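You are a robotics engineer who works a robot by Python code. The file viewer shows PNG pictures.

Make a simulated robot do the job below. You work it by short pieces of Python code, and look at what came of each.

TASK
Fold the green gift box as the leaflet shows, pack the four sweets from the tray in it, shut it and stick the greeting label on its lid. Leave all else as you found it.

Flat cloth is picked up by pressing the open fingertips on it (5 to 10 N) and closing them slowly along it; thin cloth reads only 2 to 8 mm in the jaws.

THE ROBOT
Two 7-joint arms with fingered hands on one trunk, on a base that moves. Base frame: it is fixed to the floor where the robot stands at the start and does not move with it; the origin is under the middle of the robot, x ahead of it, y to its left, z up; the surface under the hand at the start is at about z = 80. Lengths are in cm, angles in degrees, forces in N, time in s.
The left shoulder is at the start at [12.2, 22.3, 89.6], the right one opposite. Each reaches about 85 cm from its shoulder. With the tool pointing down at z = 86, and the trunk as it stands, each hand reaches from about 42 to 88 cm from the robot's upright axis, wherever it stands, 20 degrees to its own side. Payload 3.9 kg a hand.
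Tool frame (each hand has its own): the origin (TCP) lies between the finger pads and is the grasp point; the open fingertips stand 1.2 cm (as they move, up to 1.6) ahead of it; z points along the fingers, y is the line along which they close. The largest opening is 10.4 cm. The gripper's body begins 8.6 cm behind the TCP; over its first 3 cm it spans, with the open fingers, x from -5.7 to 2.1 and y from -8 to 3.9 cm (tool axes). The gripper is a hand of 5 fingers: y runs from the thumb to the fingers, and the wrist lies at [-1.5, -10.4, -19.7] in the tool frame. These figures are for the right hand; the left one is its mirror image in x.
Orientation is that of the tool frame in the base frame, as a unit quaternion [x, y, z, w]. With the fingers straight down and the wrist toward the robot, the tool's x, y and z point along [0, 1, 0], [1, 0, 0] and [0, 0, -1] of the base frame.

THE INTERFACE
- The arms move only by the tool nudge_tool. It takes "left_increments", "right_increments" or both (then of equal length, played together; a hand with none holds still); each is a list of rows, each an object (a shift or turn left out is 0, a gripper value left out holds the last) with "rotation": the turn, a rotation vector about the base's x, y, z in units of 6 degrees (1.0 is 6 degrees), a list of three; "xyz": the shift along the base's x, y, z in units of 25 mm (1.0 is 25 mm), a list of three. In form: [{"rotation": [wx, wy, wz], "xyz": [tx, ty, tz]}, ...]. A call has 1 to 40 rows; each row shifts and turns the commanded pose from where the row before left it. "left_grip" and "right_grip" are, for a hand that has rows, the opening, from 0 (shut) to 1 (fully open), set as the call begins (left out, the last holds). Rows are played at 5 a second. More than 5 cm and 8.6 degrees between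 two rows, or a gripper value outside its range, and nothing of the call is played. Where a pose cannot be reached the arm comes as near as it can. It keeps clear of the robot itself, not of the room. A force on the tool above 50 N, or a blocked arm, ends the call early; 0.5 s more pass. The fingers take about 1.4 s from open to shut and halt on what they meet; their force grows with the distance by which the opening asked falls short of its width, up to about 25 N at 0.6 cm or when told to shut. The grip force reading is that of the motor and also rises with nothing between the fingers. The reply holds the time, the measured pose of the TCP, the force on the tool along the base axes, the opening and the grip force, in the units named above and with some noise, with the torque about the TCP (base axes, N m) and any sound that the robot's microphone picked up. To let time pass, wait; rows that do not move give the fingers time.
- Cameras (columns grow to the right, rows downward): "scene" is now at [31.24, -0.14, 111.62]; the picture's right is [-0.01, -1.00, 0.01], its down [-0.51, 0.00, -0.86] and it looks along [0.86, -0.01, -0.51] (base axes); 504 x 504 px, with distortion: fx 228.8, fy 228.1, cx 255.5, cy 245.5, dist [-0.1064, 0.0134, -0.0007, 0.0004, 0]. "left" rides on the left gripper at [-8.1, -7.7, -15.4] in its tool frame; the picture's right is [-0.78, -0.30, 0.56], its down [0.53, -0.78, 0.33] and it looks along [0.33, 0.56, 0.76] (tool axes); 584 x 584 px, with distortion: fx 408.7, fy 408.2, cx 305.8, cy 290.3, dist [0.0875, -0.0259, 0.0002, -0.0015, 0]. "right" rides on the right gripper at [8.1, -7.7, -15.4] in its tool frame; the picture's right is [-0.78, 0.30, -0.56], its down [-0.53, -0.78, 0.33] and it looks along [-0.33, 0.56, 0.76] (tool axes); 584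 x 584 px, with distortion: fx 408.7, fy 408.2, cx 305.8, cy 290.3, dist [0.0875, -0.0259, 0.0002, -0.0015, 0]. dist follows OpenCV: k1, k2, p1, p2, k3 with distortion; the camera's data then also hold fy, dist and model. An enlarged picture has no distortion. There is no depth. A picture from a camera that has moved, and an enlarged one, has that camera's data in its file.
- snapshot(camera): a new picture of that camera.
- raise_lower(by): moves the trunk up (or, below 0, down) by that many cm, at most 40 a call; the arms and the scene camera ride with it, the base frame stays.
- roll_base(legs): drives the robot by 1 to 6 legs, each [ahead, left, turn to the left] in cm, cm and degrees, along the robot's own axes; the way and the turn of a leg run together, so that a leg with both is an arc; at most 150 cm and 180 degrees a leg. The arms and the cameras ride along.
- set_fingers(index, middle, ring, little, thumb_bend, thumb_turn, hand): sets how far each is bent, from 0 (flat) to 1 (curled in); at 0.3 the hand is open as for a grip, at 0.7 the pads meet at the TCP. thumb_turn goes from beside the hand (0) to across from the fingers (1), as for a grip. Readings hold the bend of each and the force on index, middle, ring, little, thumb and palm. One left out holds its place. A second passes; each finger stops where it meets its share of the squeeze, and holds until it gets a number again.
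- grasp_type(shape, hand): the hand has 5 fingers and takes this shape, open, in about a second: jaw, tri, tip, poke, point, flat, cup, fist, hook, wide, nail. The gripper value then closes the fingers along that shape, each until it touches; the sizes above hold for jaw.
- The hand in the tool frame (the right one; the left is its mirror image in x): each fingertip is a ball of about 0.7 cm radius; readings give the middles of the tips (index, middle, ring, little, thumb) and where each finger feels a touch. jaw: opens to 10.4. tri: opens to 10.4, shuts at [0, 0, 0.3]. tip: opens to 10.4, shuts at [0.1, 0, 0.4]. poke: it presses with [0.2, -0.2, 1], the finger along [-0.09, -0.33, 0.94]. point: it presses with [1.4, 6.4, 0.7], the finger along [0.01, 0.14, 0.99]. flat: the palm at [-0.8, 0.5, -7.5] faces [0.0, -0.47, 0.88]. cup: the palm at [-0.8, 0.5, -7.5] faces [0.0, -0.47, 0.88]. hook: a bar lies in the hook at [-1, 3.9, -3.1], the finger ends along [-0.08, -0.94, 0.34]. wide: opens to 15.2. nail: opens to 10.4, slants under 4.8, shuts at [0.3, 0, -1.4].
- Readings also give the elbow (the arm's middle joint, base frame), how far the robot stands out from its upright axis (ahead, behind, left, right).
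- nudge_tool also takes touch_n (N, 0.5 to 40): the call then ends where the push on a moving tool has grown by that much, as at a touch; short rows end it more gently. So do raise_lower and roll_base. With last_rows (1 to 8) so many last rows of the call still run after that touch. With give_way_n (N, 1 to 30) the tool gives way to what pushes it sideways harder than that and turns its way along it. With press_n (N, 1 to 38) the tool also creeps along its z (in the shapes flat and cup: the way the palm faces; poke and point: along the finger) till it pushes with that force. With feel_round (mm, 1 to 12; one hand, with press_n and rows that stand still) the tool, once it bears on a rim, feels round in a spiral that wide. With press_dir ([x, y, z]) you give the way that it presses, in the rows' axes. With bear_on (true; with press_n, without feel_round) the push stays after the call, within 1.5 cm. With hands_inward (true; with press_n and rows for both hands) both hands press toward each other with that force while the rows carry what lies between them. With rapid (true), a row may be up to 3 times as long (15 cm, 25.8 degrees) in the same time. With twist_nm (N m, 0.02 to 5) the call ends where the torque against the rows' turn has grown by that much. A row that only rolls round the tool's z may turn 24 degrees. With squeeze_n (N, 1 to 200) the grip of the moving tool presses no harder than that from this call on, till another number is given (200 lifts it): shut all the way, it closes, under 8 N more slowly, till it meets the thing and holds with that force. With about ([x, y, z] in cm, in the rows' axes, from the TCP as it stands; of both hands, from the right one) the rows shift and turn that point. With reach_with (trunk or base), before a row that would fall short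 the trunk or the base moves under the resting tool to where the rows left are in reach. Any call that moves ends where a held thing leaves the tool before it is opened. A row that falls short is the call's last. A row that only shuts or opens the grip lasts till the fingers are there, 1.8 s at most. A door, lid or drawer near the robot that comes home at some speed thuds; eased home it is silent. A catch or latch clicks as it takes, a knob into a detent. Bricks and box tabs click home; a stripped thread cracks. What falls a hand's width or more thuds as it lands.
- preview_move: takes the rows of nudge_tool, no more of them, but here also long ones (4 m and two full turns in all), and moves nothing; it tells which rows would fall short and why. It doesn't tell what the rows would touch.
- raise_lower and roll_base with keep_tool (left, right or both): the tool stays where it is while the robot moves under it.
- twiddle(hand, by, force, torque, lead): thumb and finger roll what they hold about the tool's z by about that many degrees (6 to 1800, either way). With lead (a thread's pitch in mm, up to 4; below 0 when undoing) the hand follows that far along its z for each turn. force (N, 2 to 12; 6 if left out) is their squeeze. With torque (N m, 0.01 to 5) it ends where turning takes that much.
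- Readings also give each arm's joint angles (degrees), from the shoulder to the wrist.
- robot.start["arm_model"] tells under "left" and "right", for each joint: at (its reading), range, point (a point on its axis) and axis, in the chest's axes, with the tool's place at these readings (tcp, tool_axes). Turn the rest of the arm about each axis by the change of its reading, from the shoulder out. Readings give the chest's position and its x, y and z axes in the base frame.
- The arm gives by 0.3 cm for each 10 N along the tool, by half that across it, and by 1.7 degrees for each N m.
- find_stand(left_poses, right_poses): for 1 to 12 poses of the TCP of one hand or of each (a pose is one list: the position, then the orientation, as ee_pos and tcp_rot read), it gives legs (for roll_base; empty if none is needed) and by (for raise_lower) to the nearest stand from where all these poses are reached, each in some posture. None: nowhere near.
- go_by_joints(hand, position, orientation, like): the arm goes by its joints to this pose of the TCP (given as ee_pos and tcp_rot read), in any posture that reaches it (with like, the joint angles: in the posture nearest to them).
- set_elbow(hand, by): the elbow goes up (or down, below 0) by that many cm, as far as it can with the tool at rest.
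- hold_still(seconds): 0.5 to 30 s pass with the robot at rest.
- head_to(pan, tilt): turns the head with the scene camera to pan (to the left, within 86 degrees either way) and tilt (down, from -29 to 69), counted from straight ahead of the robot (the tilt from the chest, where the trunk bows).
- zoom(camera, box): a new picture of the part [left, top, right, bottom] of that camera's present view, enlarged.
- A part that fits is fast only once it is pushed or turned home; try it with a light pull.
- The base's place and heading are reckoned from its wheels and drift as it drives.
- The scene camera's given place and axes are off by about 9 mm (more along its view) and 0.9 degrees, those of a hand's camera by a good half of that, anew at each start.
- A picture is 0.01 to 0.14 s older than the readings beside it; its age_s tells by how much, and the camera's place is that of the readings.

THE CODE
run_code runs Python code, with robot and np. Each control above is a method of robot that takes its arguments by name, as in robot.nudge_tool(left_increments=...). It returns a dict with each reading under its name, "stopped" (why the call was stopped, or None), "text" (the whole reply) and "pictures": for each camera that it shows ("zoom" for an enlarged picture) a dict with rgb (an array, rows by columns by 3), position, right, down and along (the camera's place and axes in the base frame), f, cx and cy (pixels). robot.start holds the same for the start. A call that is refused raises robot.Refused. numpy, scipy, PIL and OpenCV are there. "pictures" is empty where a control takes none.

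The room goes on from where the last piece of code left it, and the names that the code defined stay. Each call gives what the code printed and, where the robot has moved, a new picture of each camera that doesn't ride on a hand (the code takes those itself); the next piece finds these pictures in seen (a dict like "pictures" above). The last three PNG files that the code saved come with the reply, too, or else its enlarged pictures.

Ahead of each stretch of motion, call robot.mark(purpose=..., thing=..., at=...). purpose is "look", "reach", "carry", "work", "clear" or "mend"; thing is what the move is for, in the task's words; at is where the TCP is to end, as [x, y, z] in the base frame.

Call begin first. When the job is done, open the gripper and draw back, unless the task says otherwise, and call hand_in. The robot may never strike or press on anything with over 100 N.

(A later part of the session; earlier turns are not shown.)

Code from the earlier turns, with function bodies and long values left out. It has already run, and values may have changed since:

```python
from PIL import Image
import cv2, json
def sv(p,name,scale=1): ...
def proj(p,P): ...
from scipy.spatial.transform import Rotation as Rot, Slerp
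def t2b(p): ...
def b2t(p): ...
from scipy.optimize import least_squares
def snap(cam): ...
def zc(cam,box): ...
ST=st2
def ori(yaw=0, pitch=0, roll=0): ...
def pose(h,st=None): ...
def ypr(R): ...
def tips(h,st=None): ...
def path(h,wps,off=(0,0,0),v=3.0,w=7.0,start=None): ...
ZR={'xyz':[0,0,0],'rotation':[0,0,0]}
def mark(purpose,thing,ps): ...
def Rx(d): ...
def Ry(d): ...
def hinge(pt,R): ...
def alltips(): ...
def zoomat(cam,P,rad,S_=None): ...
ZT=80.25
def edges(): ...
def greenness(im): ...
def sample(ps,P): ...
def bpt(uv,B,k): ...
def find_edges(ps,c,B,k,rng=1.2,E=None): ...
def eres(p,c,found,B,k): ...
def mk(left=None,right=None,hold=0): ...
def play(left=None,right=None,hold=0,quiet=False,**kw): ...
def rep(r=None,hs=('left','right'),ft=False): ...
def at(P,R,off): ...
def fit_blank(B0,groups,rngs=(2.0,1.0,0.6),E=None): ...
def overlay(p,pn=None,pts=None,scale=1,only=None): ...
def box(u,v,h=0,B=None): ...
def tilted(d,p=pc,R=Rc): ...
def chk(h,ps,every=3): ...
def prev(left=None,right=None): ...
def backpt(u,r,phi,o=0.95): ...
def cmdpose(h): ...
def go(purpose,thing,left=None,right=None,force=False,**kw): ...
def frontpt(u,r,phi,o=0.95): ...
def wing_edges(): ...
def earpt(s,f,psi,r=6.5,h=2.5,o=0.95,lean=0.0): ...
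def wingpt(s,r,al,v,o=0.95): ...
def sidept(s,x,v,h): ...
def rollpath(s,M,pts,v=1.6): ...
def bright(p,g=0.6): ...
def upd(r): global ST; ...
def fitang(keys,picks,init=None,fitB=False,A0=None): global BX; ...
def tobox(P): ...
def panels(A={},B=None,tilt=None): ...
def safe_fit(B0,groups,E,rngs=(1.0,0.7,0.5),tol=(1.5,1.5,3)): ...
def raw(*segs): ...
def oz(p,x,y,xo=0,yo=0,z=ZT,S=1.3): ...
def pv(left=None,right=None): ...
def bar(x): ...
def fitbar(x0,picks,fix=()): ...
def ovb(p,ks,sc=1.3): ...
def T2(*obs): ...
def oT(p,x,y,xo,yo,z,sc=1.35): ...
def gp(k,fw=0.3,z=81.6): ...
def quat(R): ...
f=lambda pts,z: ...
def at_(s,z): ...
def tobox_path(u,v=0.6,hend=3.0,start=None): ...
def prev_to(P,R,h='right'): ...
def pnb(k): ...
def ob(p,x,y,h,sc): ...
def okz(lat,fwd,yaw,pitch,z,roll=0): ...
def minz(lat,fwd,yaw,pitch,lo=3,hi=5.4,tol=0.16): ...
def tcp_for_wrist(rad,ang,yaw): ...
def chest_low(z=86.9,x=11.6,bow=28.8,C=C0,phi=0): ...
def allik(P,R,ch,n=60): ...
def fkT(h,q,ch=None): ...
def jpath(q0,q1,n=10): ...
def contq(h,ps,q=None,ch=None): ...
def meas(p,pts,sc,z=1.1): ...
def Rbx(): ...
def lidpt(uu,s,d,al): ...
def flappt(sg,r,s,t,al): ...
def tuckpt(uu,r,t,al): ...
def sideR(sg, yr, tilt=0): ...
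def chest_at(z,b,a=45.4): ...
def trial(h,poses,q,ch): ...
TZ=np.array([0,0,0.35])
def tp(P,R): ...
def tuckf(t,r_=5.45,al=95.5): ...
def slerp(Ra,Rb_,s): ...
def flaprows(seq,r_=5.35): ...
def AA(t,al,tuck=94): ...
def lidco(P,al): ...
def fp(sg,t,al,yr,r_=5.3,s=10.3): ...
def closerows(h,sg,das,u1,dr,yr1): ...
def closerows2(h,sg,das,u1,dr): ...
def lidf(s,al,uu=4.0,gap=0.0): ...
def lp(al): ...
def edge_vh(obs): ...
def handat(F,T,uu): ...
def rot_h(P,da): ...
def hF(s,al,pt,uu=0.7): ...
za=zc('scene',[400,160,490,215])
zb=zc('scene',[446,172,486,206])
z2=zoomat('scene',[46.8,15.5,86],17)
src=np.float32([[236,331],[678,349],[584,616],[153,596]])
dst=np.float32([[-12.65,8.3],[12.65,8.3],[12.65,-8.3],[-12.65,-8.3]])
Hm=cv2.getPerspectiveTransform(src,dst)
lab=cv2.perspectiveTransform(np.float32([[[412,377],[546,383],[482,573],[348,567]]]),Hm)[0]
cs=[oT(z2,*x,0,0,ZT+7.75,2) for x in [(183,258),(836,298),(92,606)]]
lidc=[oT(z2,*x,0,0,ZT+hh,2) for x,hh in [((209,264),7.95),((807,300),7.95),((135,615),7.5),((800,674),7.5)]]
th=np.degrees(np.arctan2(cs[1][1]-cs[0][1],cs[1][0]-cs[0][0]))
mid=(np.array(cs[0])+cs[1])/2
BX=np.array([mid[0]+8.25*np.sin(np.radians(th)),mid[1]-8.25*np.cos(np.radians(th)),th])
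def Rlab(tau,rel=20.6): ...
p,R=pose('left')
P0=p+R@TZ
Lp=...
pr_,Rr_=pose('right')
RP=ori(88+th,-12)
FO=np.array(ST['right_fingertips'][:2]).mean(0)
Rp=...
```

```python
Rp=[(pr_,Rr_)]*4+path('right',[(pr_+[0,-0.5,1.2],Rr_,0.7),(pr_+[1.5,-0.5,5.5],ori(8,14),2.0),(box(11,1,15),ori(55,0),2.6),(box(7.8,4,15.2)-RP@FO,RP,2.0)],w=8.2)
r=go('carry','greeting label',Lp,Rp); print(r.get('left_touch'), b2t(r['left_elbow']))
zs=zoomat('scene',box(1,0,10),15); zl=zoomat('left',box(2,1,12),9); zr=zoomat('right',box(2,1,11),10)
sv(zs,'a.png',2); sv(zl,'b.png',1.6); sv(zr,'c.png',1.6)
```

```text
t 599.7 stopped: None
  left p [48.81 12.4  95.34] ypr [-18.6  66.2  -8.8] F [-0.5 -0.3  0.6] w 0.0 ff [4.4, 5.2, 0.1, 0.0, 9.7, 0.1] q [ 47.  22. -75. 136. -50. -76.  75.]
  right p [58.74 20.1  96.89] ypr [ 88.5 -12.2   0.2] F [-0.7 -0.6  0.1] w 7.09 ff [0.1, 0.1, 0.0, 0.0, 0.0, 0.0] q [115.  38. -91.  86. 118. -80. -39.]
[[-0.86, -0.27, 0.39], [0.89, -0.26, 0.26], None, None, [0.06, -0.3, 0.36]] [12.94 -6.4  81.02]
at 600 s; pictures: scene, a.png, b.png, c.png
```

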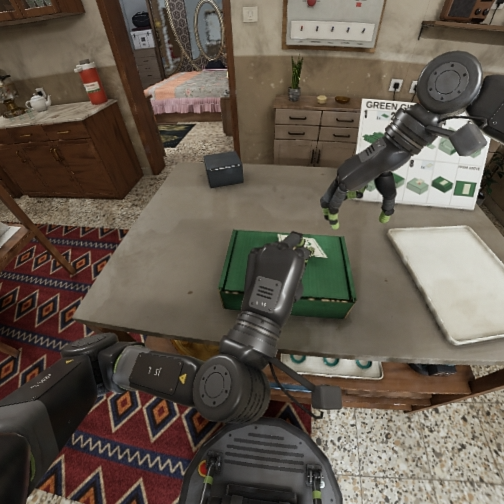

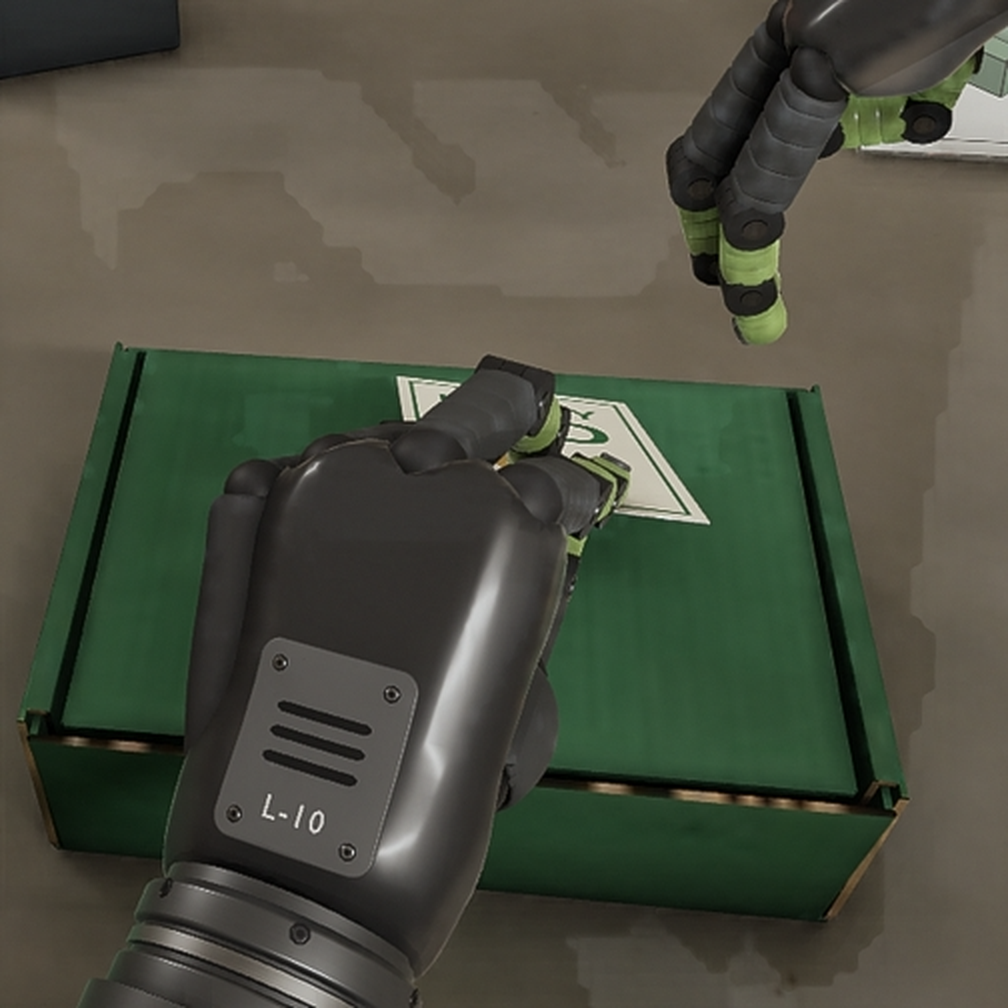

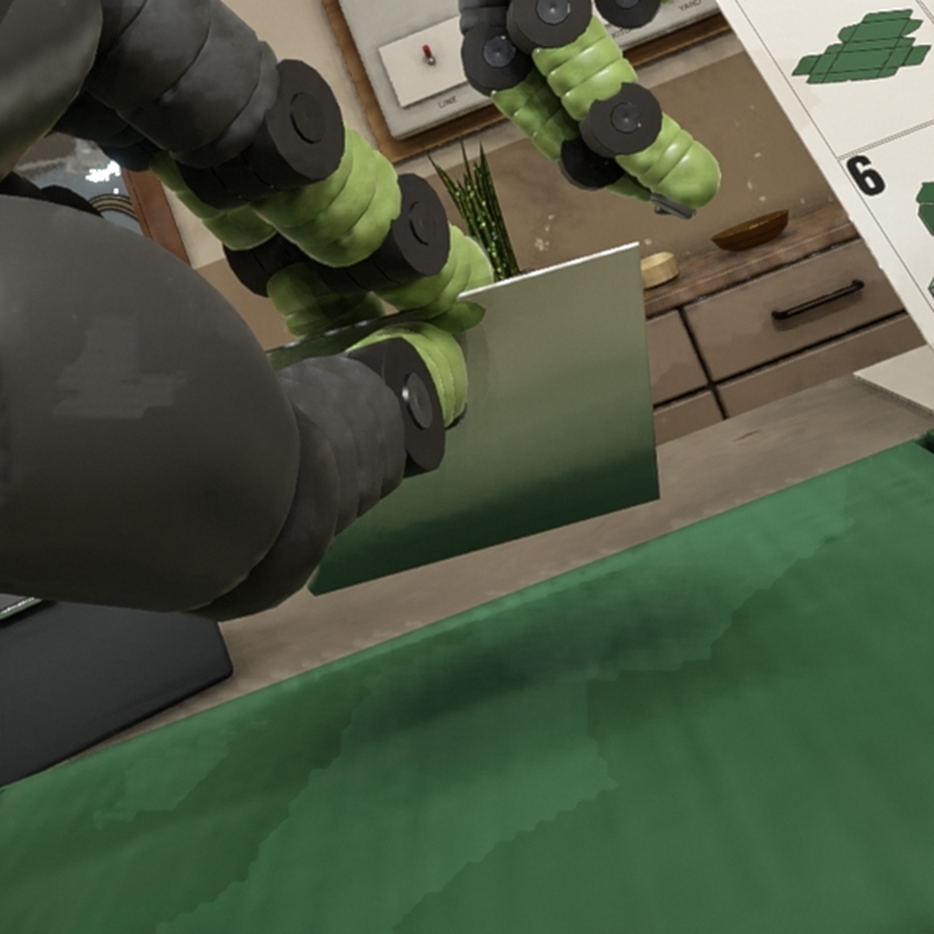

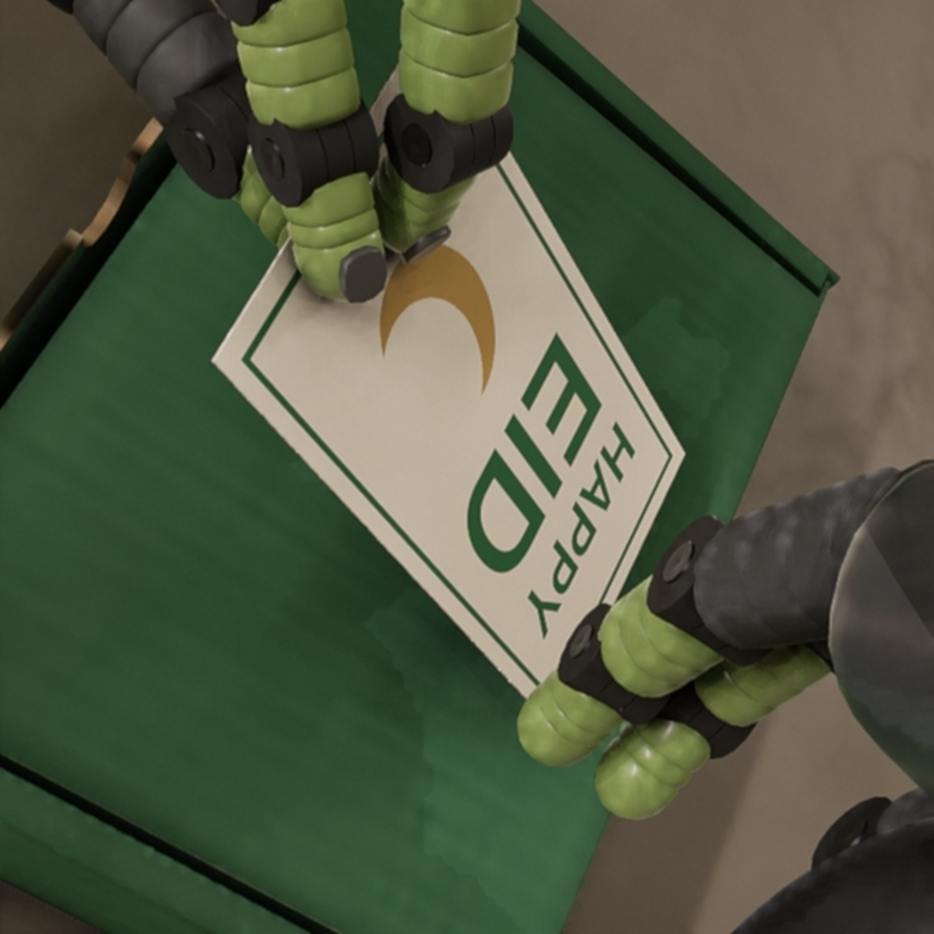

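```python
LW,LL=7.7,11.6
LC=np.array([[-LW/2,-LL/2,0],[LW/2,-LL/2,0],[LW/2,LL/2,0],[-LW/2,LL/2,0]])  # FL FR BR BL
def fitlab(picks,x0,wts=None):
    def P(x): return x[:3]+LC@Rot.from_rotvec(np.radians(x[3:])).as_matrix().T
    def f(x):
        Q=P(x); return np.concatenate([((proj(p,t2b(Q[i]))+0.5)*sc-0.5-np.array(px))*w_ for p,sc,i,px,w_ in picks])
    s=least_squares(f,x0); print('res',np.round(np.linalg.norm(s.fun.reshape(-1,2),axis=1)),'corners',[tobox(q).round(2).tolist() for q in P(s.x)],'rot',Rot.from_matrix(Rbx().T@Rot.from_rotvec(np.radians(s.x[3:])).as_matrix()).as_euler('ZXY',degrees=True).round(1))
    return s.x[:3],Rot.from_rotvec(np.radians(s.x[3:])).as_matrix()
lidc=[np.r_[oT(zs,*x,0,0,ZT+hh,2),ZT+hh] for x,hh in [((146,352),7.95),((788,390),7.95),((62,727),7.5),((858,795),7.5)]]; print([tobox(c).round(2) for c in lidc])
pk=[(zs,2,3,(397,377),1),(zs,2,2,(626,402),1),(zs,2,1,(710,524),1),(zl,1.6,1,(638,244),0.5),(zl,1.6,2,(659,498),0.5),(zl,1.6,3,(313,595),0.5),(zr,1.6,1,(212,358),0.5),(zr,1.6,3,(685,455),0.5)]
x0=np.r_[box(2,1,13),-25,0,0]
cL,RLb=fitlab(pk,x0)
fitlab(pk[:3],np.r_[cL,np.degrees(Rot.from_matrix(RLb).as_rotvec())]); fitlab(pk[:6],x0)
p,R=pose('left'); print('in hand',R.T@(cL-p), Rot.from_matrix(R.T@RLb).as_euler('xyz',degrees=True)); print([tobox(x).round(2) for x in tips('left')[[0,1,4]]])
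```

```text
[array([-11.29,   7.83,   7.95]), array([11.36,  7.87,  7.95]), array([-11.28,  -7.64,   7.5 ]), array([11.24, -7.65,  7.5 ])]
res [ 7.  5.  9.  5.  6.  6. 10.  4.] corners [[-1.73, -4.38, 15.73], [5.94, -4.33, 15.05], [5.35, 5.69, 9.22], [-2.32, 5.63, 9.9]] rot [  3.4 -30.1   5.8]
res [0. 0. 0.] corners [[-1.65, -4.58, 15.5], [6.02, -4.49, 14.9], [5.47, 5.57, 9.16], [-2.21, 5.48, 9.75]] rot [  3.2 -29.7   5.1]
res [4. 2. 2. 3. 4. 3.] corners [[-1.8, -4.87, 15.85], [5.88, -4.82, 15.22], [5.35, 5.25, 9.49], [-2.33, 5.21, 10.11]] rot [  3.  -29.6   5.4]
in hand [ 2.04 -0.44  4.79] [  83.15  -23.31 -175.12]
[array([ 2.97, -3.69, 15.33]), array([ 1.29, -3.24, 15.04]), array([ 2.07, -4.07, 14.3 ])]
at 600 s; pictures: none, as the robot has not moved
```

```python
p,R=pose('left'); cL,RLb=fitlab(pk,x0)
nose_t=R.T@(cL+RLb@[0,LL/2,0]-p); Rrel=R.T@RLb
def Rtau(t): return Rbx()@Rot.from_euler('x',-t,degrees=True).as_matrix()
NOSE=box(2.05,5.85,7.95)
R1=Rtau(36)@Rrel.T; print(ypr(R1).round(1))
def hand_for(nose): return nose-R1@nose_t
pin=np.array([0,-0.3,0.33]); Pp=hand_for(NOSE)+R1@pin; d=tobox(Pp)-tobox(NOSE); rad=np.hypot(d[1],d[2]); a0=np.degrees(np.arctan2(d[2],-d[1])); print(d,rad,a0)
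def lowered(a): return box(2.05+d[0],5.85-rad*np.cos(np.radians(a)),7.95+rad*np.sin(np.radians(a)))-R1@pin
Lp=path('left',[(NOSE+[0,0,0.8],R1,0.6),(NOSE,R1,0.4)],off=nose_t,w=3.5)
Lp2=[(lowered(a),R1) for a in (32,28,24,20,17)]
Rp=path('right',[(box(2.4,4.3,11.6)-RP@FO,RP,0.8)])
Rp=[pose('right')]*2+Rp
print(len(Lp),len(Rp)); pv(Lp+Lp2,Rp); chk('left',Lp+Lp2,3)
r=go('carry','greeting label',Lp+Lp2,Rp,left_grip=0.0,squeeze_n=5); print(r.get('left_touch'),r.get('right_touch'),b2t(r['left_elbow']))
zs=zoomat('scene',box(1,0,9),15); zl=zoomat('left',box(2,0,9),9); zr=zoomat('right',box(2,0,9),10)
TG={'t':np.array([box(2.05+x,0.05+y,7.75+0.03*y) for x,y,_ in LC])}
Image.fromarray(overlay(zs,TG,scale=2)).save('a.png'); sv(bright(zl,0.8),'b.png',1.6); Image.fromarray(overlay(zr,TG,scale=1.6)).save('c.png')
```

```text
res [ 7.  5.  9.  5.  6.  6. 10.  4.] corners [[-1.73, -4.38, 15.73], [5.94, -4.33, 15.05], [5.35, 5.69, 9.22], [-2.32, 5.63, 9.9]] rot [  3.4 -30.1   5.8]
[-17.9  62.3 -15.4]
[ 0.09 -8.81  6.06] 10.697757276474844 34.528349830246135
5 11
['every row is in reach']
   0 [ 46.  20. -72. 136. -47. -76.  74.] 0.0 elb [14. -7. 80.] wr [41. -8. 94.]
   3 [ 44.  19. -69. 136. -44. -75.  75.] 0.0 elb [14. -7. 80.] wr [41. -8. 95.]
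   6 [ 41.  20. -69. 136. -47. -73.  76.] 0.0 elb [14. -9. 79.] wr [41. -8. 93.]
   9 [ 37.  21. -71. 135. -52. -71.  78.] 0.0 elb [ 13. -11.  78.] wr [41. -9. 91.]
t 602.3 stopped: None
  left p [48.83 11.74 91.67] ypr [-17.9  62.5 -15.2] F [-0.5 -0.2  0. ] w 0.0 ff [2.9, 2.6, 0.1, 0.1, 5.3, 0.0] q [ 41.  22. -75. 135. -52. -75.  82.]
  right p [53.23 20.52 93.19] ypr [ 88.7 -12.1  -0.1] F [-0.3 -0.4 -0.7] w 7.09 ff [0.0, 0.0, 0.0, 0.1, 0.0, 0.0] q [112.  31. -93.  86. 115. -73. -35.]
[[-0.8, -0.4, 0.4], [0.93, -0.25, 0.39], None, None, [-0.06, -0.39, 0.17]] None [12.55 -8.93 79.28]
at 602 s; pictures: scene, a.png, b.png, c.png
```

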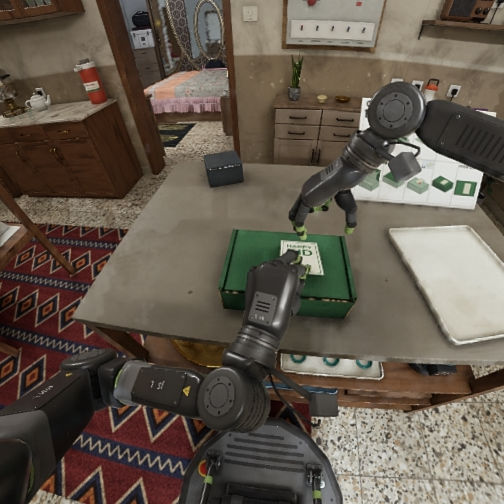

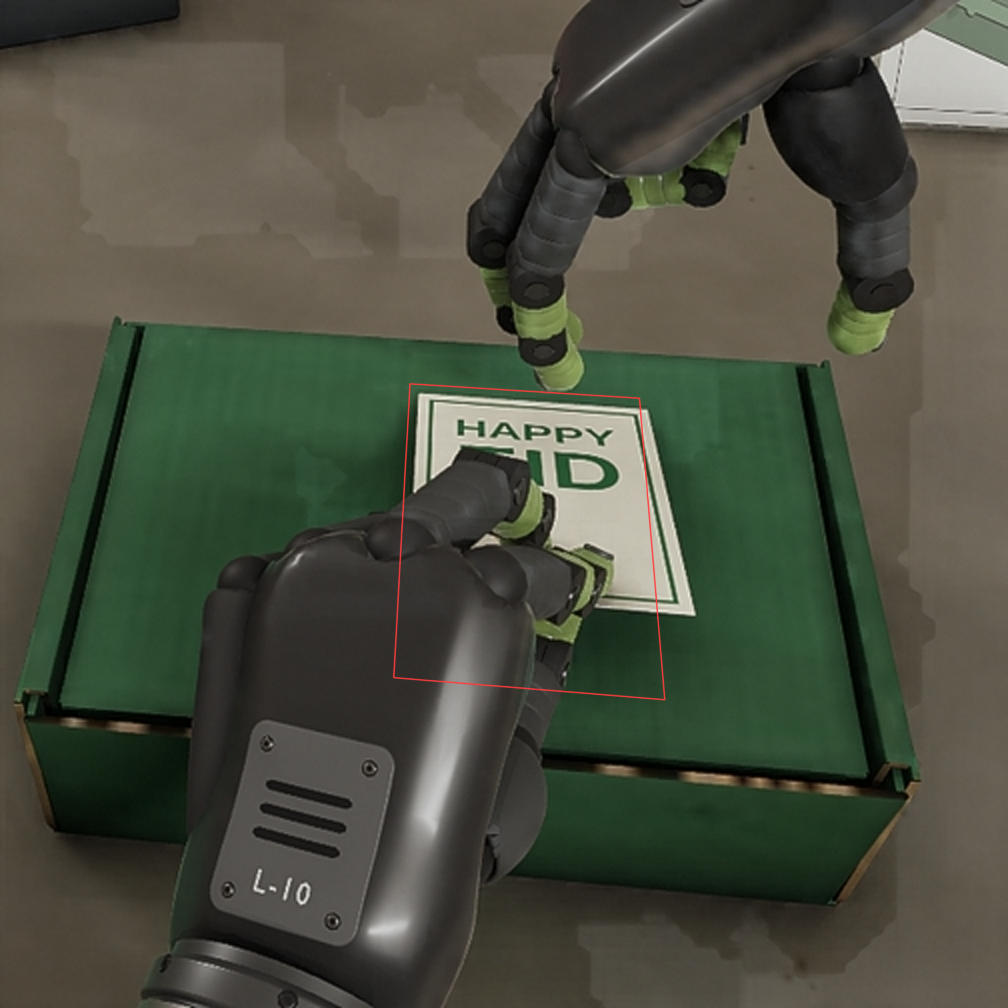

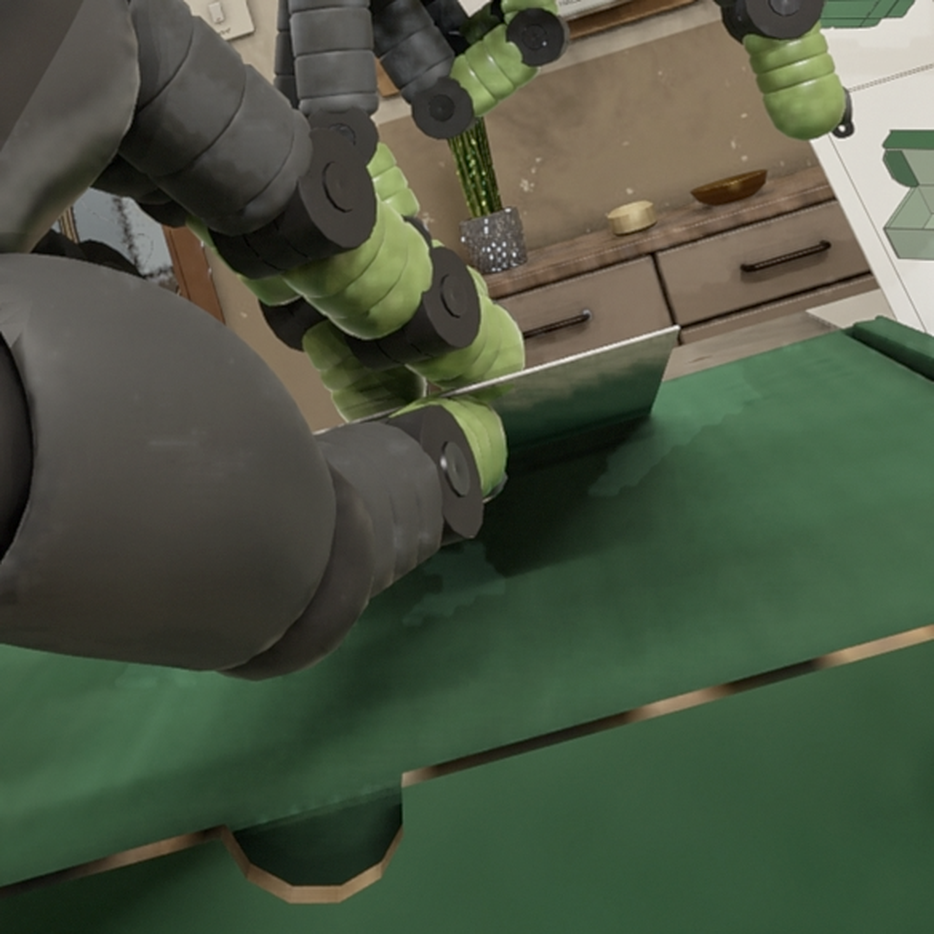

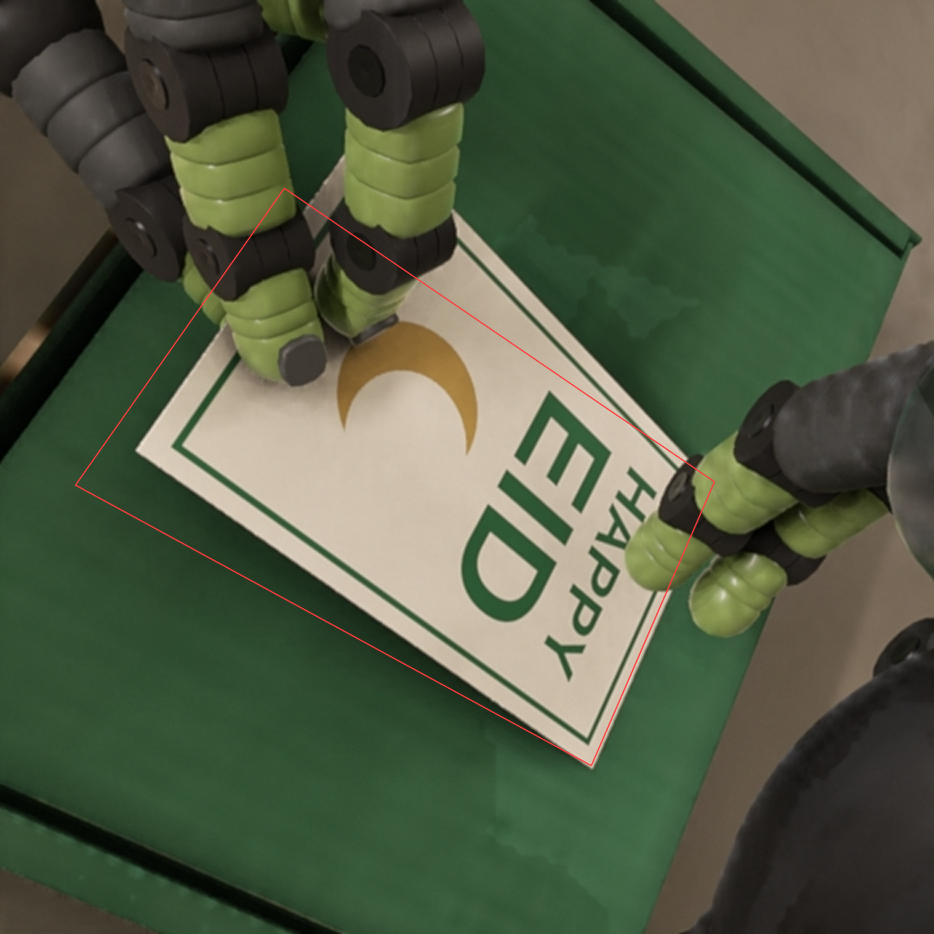

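```python
def obx(p,x,y,h,sc): return tobox(np.r_[oT(p,x,y,0,0,ZT+h,sc),ZT+h]).round(2)[:2]
print('scene lid',obx(zs,143,326,7.95,2),obx(zs,798,365,7.95,2),obx(zs,61,708,7.5,2),obx(zs,866,777,7.5,2),'nose',obx(zs,418,392,7.9,2),obx(zs,648,408,7.9,2))
print('right lid BL',obx(zr,903,259,7.95,1.6),'back edge',obx(zr,645,925,7.95,1.6),'right edge',obx(zr,0,787,7.7,1.6),obx(zr,300,928,7.8,1.6),'nose R',obx(zr,592,768,7.9,1.6))
fitlab([(zs,2,3,(418,392),1),(zs,2,2,(648,408),1),(zs,2,1,(695,615),1)],np.r_[box(2,0.3,9.7),-18,0,0])
print([tobox(x).round(2) for x in tips('left')[[0,1,4]]],[tobox(x).round(2) for x in tips('right')[[0,1,4]]])
```

```text
scene lid [-11.35   7.84] [11.39  7.88] [-11.23  -7.65] [11.17 -7.66] nose [-1.5   5.49] [6.17 5.42]
right lid BL [-11.47   8.51] back edge [8.44 8.56] right edge [11.14 -4.  ] [11.3   1.75] nose R [5.93 5.91]
res [0. 0. 0.] corners [[-1.65, -5.38, 11.3], [6.05, -5.48, 11.33], [6.21, 5.56, 7.76], [-1.49, 5.66, 7.73]] rot [ -0.8 -17.9  -0.3]
[array([ 2.81, -4.48, 11.61]), array([ 1.3 , -3.78, 11.33]), array([ 2.16, -4.81, 10.44])] [array([ 2.49,  3.53, 11.63]), array([ 2.46,  5.22, 11.7 ]), array([10.75,  4.15, 13.53])]
at 602 s; pictures: none, as the robot has not moved
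```

```python
mark('carry','greeting label',pose('left')[0]+[-0.25,0.2,-1.1])
r=upd(robot.nudge_tool(left_increments=raw(((-0.25,0.2,-1.1),3)),right_increments=raw(((-0.3,-0.3,-1.6),3)))); rep(r); print(r.get('left_touch'))
zs=zoomat('scene',box(1,0,9),15); Image.fromarray(overlay(zs,TG,scale=2)).save('a.png')
zl=zoomat('left',box(2,0,9),9); sv(bright(zl,0.8),'b.png',1.4)
```

```text
t 603.4 stopped: None
  left p [48.58 12.03 90.56] ypr [-17.7  62.6 -15.1] F [-0.5 -0.9  0.5] w 0.0 ff [2.5, 3.2, 0.0, 0.1, 5.3, 0.1] q [ 40.  24. -76. 134. -54. -74.  84.]
  right p [52.86 20.19 91.72] ypr [ 88.7 -11.9  -0.2] F [-1.   0.5  0.5] w 7.09 ff [0.0, 0.0, 0.0, 0.1, 0.1, 0.1] q [111.  31. -94.  88. 113. -72. -34.]
[[-0.68, -0.33, 0.43], [0.99, -0.03, 0.38], None, None, [-0.07, -0.54, 0.14]]
at 603 s; pictures: scene, a.png, b.png
```

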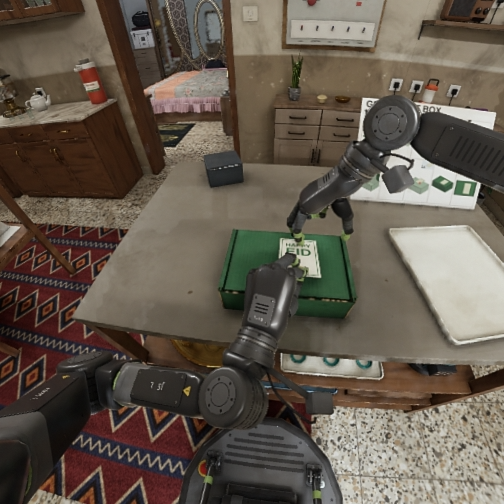

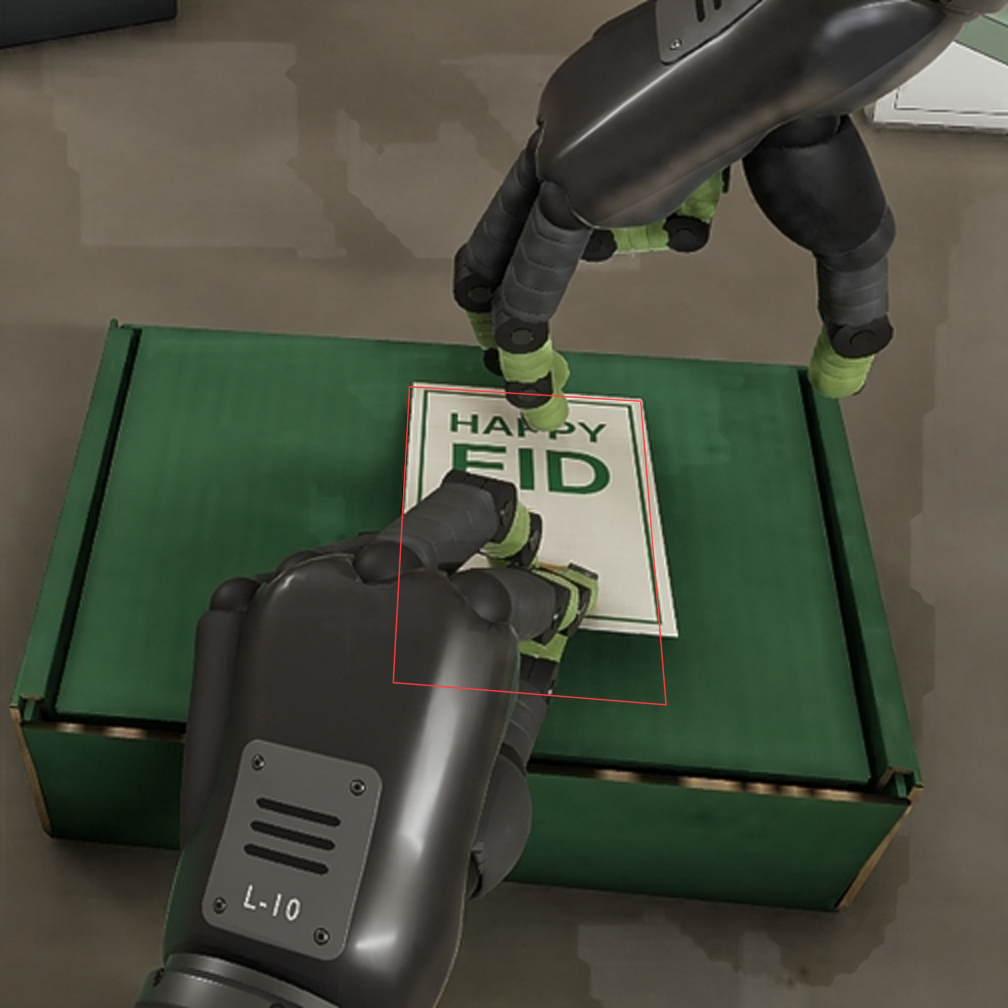

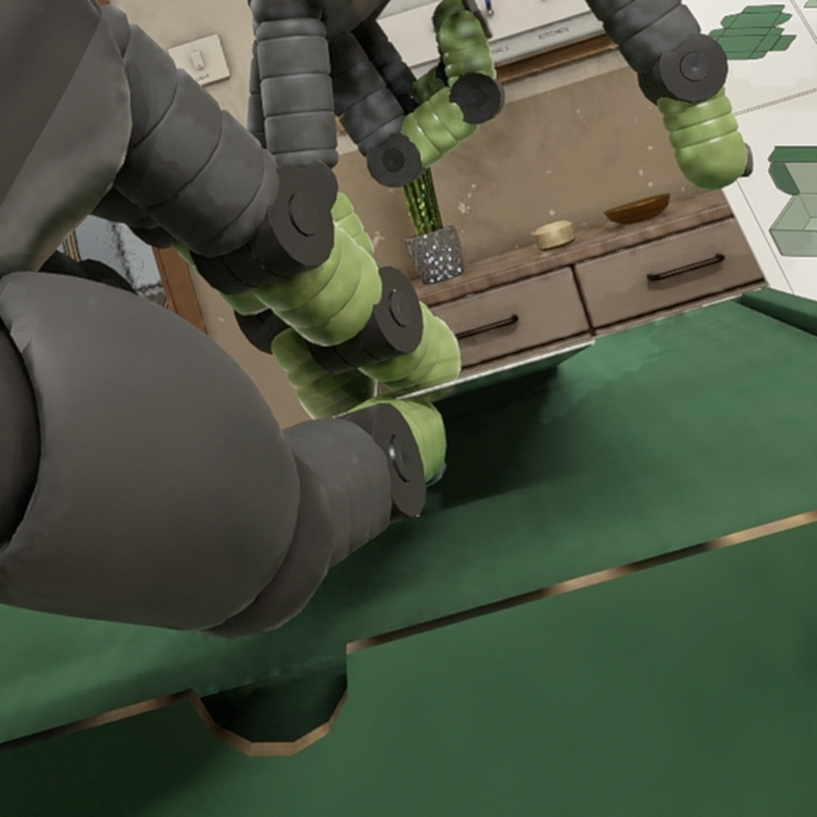

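```python
mark('work','greeting label',pose('right')[0]+[0,0.2,-1.2])
r=upd(robot.nudge_tool(right_increments=raw(((0,0.2,-0.5),1),((0,0,-1.0),4)),touch_n=1.5)); rep(r,['right']); print(r.get('right_touch'),[tobox(x).round(2) for x in tips('right')[[0,1]]])
r=upd(robot.nudge_tool(right_increments=[ZR]*2,press_n=3,press_dir=[0,0,-1],bear_on=True)); rep(r); print(r.get('right_touch'),r.get('left_touch'))
zs=zoomat('scene',box(1,0,9),15); Image.fromarray(overlay(zs,TG,scale=2)).save('a.png')
```

```text
t 604.8 stopped: stopped in row 4 (right hand): the force on the tool changed by as much as was asked; the commanded pose now lies on the row's line, as far along as the tool got
  right p [52.76 20.33 90.83] ypr [ 88.7 -12.   -0.1] F [0.3 0.7 0.4] w 7.09 ff [0.0, 0.0, 0.1, 0.0, 0.0, 0.1] q [110.  31. -94.  88. 113. -71. -34.]
None [array([2.01, 3.34, 9.29]), array([1.98, 5.03, 9.35])]
t 605.5 stopped: None
  left p [48.54 11.99 90.52] ypr [-17.9  62.6 -15.2] F [ 0.6 -0.6 -1. ] w 0.0 ff [2.0, 2.6, 0.0, 0.0, 5.6, 0.0] q [ 40.  24. -76. 134. -54. -74.  84.]
  right p [52.81 20.33 90.72] ypr [ 88.5 -11.7  -0.1] F [-0.3 -0.3  4.6] w 7.07 ff [4.1, 0.0, 0.0, 0.1, 0.0, 0.0] q [110.  31. -94.  88. 112. -71. -34.]
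[[1.27, 4.56, 1.06], None, None, None, None] [[-0.65, -0.47, 0.52], [1.01, -0.09, 0.39], None, None, [-0.13, -0.5, 0.17]]
at 605 s; pictures: scene, a.png
```

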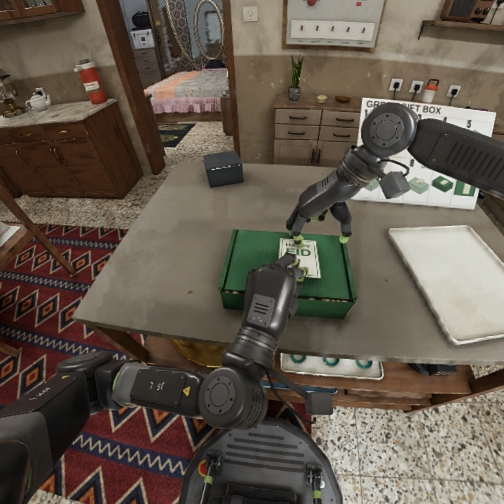

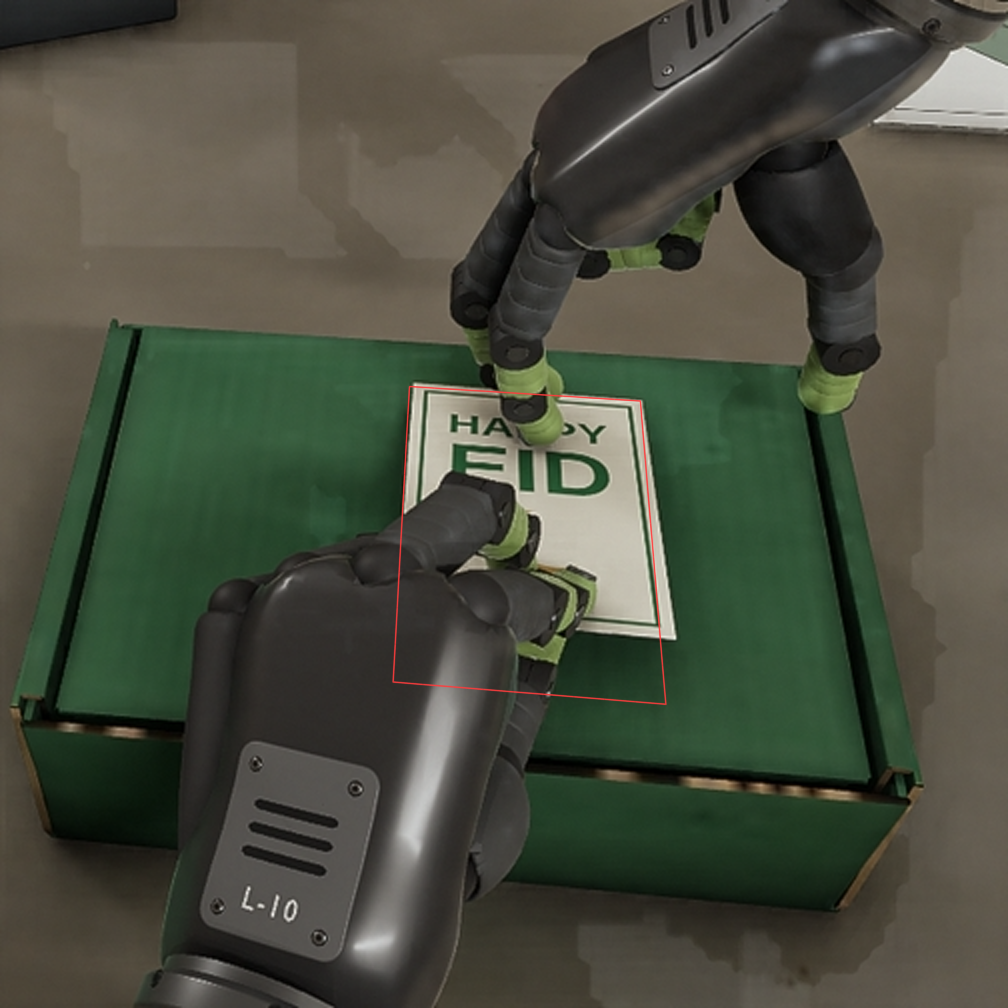

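```python
p,R=pose('left')
Lp=[(p+[0,0,0.3],R),(p+[-0.1,-0.3,0.35],R)]
Lp+=path('left',[(p+[-0.8,-2.6,0.4],R,0.9),(p+[-2.2,-2.4,3.2],ori(-20,56,-10),1.6),((36,17,98),ori(-22,45,-3),2.8),((26,24,99),ori(-20,40,0),2.8)],start=Lp[-1],w=7)
pv(Lp,None); chk('left',Lp,2)
r=go('clear','greeting label',Lp,None,left_grip=0.17); rep(r,['right']); print(r.get('right_touch'),[tobox(x).round(2) for x in tips('right')[[0,1]]])
zs=zoomat('scene',box(1,0,9),15); Image.fromarray(overlay(zs,TG,scale=2)).save('a.png')
zr=snap('right'); sv(zr,'b.png',1.4)
```

```text
['left hand would fall short: row 7, 8, 9, 10, 11, 12 (row 7: joint 4 at its end (1 is at the shoulder); short by 0.9 cm and 2.0 degrees; another posture of the arm reaches the last pose; with reach_with the robot looks for a place from which the rows are in reach)']
   0 [ 40.  23. -74. 134. -53. -73.  82.] 0.0 elb [ 12. -10.  79.] wr [40. -9. 90.]
   2 [ 38.  23. -74. 136. -54. -73.  80.] 0.0 elb [ 12. -11.  78.] wr [ 40. -10.  90.]
   4 [ 35.  23. -74. 138. -56. -73.  79.] 0.0 elb [ 12. -12.  78.] wr [ 40. -11.  90.]
   6 [ 42.  24. -69. 144. -38. -78.  67.] 0.81 elb [11. -8. 80.] wr [ 38. -10.  95.]
   8 [ 53.  35. -63. 144. -17. -75.  69.] 1.82 elb [ 6. -6. 86.] wr [33. -6. 99.]
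   10 [ 62.  47. -56. 144.   4. -69.  68.] 0.72 elb [ 0. -7. 92.] wr [ 28.  -3. 103.]
   12 [ 66.  56. -53. 141.  17. -62.  65.] 0.0 elb [-3. -9. 95.] wr [ 25.  -1. 105.]
   14 [ 68.  62. -52. 135.  25. -54.  60.] 0.0 elb [ -5. -11.  98.] wr [ 21.   2. 106.]
   16 [ 71.  66. -52. 128.  34. -47.  53.] 0.0 elb [ -6. -12.  99.] wr [ 18.   5. 107.]
NOT MOVED: ['left hand would fall short: row 7, 8, 9, 10, 11, 12 (row 7: joint 4 at its end (1 is at the shoulder); short by 0.9 cm and 2.0 degrees; another posture of the arm reaches the last pose; with reach_with the robot looks for a place from which the rows are in reach)']
Traceback (most recent call last):
  File "code242", line 5, in <module>
    r=go('clear','greeting label',Lp,None,left_grip=0.17); rep(r,['right']); print(r.get('right_touch'),[tobox(x).round(2) for x in tips('right')[[0,1]]])
  File "code33", line 10, in go
    print('NOT MOVED:',[l for l in t.split('\n') if 'fingertips at' not in l]); raise SystemExit
                                                                                ^^^^^^^^^^^^^^^^
SystemExit
at 605 s; pictures: scene
```

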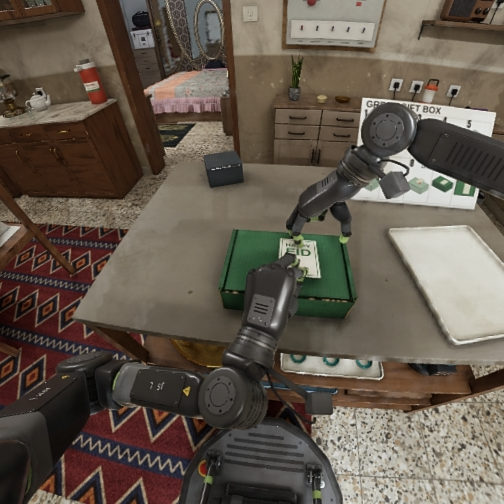

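```python
Lp=[(p+[0,0,0.3],R),(p+[-0.1,-0.3,0.35],R)]
Lp+=path('left',[(p+[-0.8,-2.5,0.4],R,0.9),((45.8,10.8,93),ori(-18,60,-12),1.5),((39.5,16.5,94.6),ori(-18,56,-7),2.6),((31,24,96),ori(-15,52,-2),2.8),((24,28,97.5),ori(-12,48,0),2.6)],start=Lp[-1],w=7)
pv(Lp,None); chk('left',Lp,3)
r=go('clear','greeting label',Lp,None,left_grip=0.17); rep(r,['right']); print(r.get('right_touch'),[tobox(x).round(2) for x in tips('right')[[0,1]]])
zs=zoomat('scene',box(1,0,9),15); Image.fromarray(overlay(zs,TG,scale=2)).save('a.png')
zr=snap('right'); sv(zr,'b.png',1.4)
```

```text
['every row is in reach']
   0 [ 40.  23. -74. 134. -53. -73.  82.] 0.0 elb [ 12. -10.  79.] wr [40. -9. 90.]
   3 [ 37.  23. -74. 137. -55. -73.  80.] 0.0 elb [ 12. -11.  78.] wr [ 40. -11.  90.]
   6 [ 38.  25. -71. 141. -49. -74.  74.] 0.0 elb [ 11. -11.  79.] wr [ 38. -10.  92.]
   9 [ 44.  33. -63. 143. -33. -72.  72.] 0.0 elb [ 7. -9. 82.] wr [34. -7. 95.]
   12 [ 50.  44. -57. 140. -18. -65.  73.] 0.0 elb [ 2. -9. 87.] wr [29. -3. 97.]
   15 [ 55.  52. -53. 134.  -8. -57.  72.] 0.0 elb [ -2. -10.  91.] wr [25.  2. 99.]
   18 [ 60.  58. -51. 128.   3. -50.  69.] 0.0 elb [ -4. -11.  94.] wr [ 21.   5. 101.]
   20 [ 63.  62. -52. 124.  10. -46.  66.] 0.0 elb [ -5. -12.  96.] wr [ 18.   7. 103.]
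t 610.9 stopped: None
  left p [24.1  28.   97.42] ypr [-12.1  48.3   0. ] F [-0.  -0.3  0.1] w 1.81 ff [0.0, 0.1, 0.0, 0.0, 0.0, 0.0] q [ 65.  63. -55. 124.   7. -46.  70.]
t 610.9 stopped: None
  right p [52.83 20.41 90.03] ypr [ 88.4 -11.8  -0.2] F [ 0.5 -0.8  3.5] w 7.05 ff [0.0, 3.1, 0.0, 0.0, 0.1, 0.0] q [109.  32. -94.  88. 112. -70. -34.]
[None, [-1.28, 4.21, 1.17], None, None, None] [array([2.07, 3.45, 8.5 ]), array([2.09, 5.21, 8.46])]
at 611 s; pictures: scene, a.png, b.png
```

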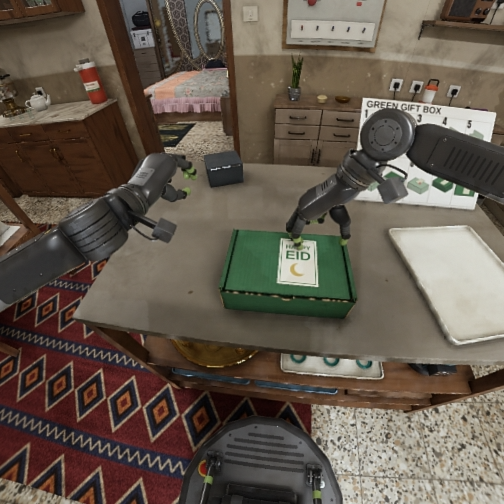

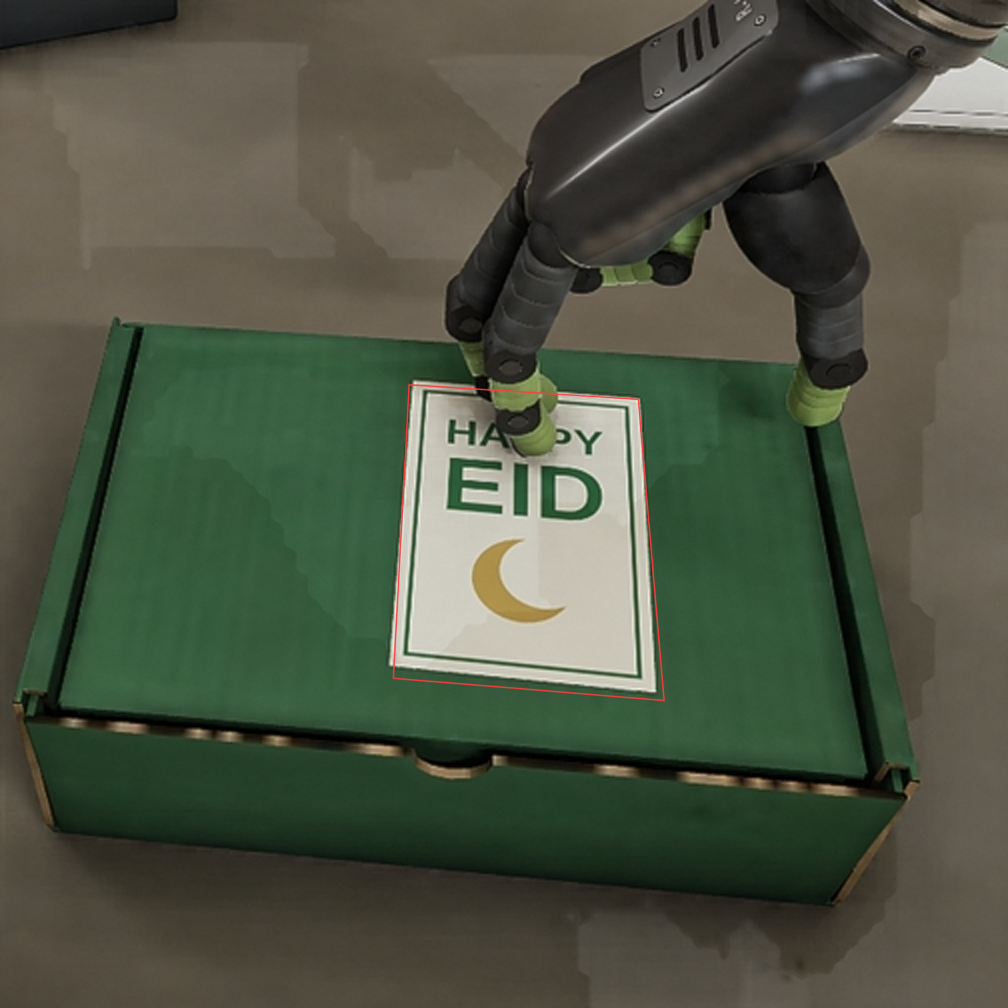

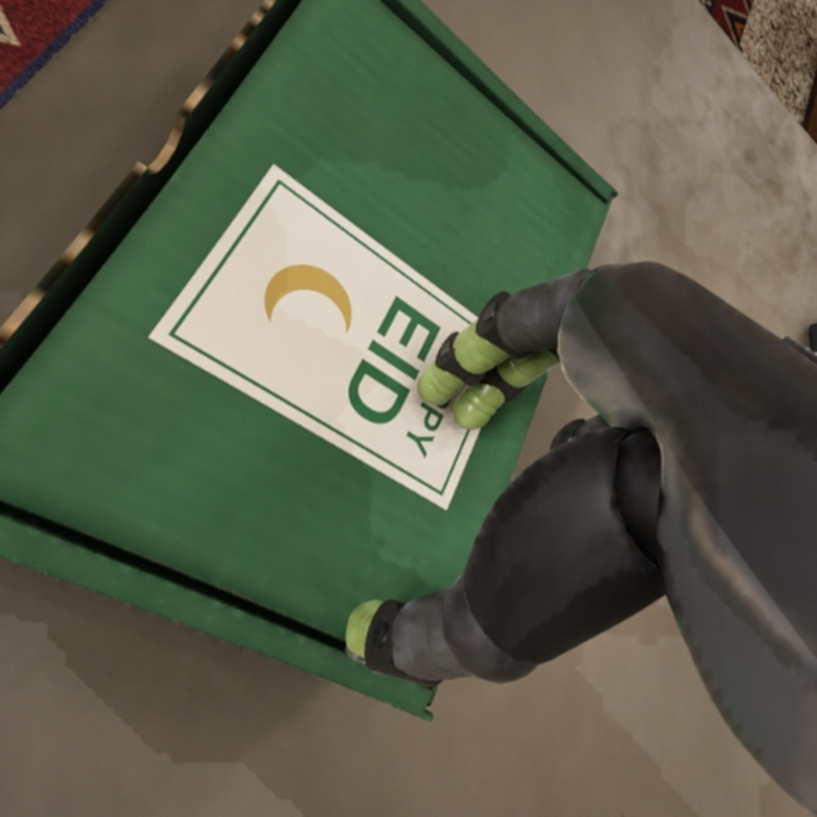

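```python
mark('work','greeting label',pose('right')[0])
r=upd(robot.nudge_tool(right_increments=[ZR]*6,press_n=14,press_dir=[0,0,-1])); rep(r,['right']); print(r.get('right_touch'),[tobox(x).round(2) for x in tips('right')[[0,1]]])
mark('work','greeting label',pose('right')[0]+[0,-4,0])
r=upd(robot.nudge_tool(right_increments=raw(((0.03,-4.0,0),6)),press_n=10,press_dir=[0,0,-1])); rep(r,['right']); print(r.get('right_touch'),[tobox(x).round(2) for x in tips('right')[[0,1]]])
zs=zoomat('scene',box(1,0,9),15); Image.fromarray(overlay(zs,TG,scale=2)).save('a.png')
```

```text
t 612.6 stopped: None
  right p [52.48 20.39 89.93] ypr [ 88.5 -10.9  -0.6] F [ 3.1 -0.6 15.2] w 7.17 ff [6.7, 8.4, 0.0, 0.1, 0.0, 0.0] q [109.  32. -94.  88. 112. -69. -35.]
[[0.94, 4.63, 1.12], [-1.3, 4.08, 1.16], None, None, None] [array([1.57, 3.38, 8.29]), array([1.75, 5.14, 8.54])]
t 614.3 stopped: None
  right p [52.69 16.58 89.99] ypr [ 88.3 -11.   -1. ] F [-0.9  2.   9.5] w 7.18 ff [0.1, 9.7, 0.1, 0.0, 0.0, 0.1] q [110.  36. -93.  99. 109. -68. -28.]
[None, [-1.16, 4.47, 1.19], None, None, None] [array([ 1.78, -0.41,  8.51]), array([1.56, 1.22, 8.52])]
at 614 s; pictures: scene, a.png
```

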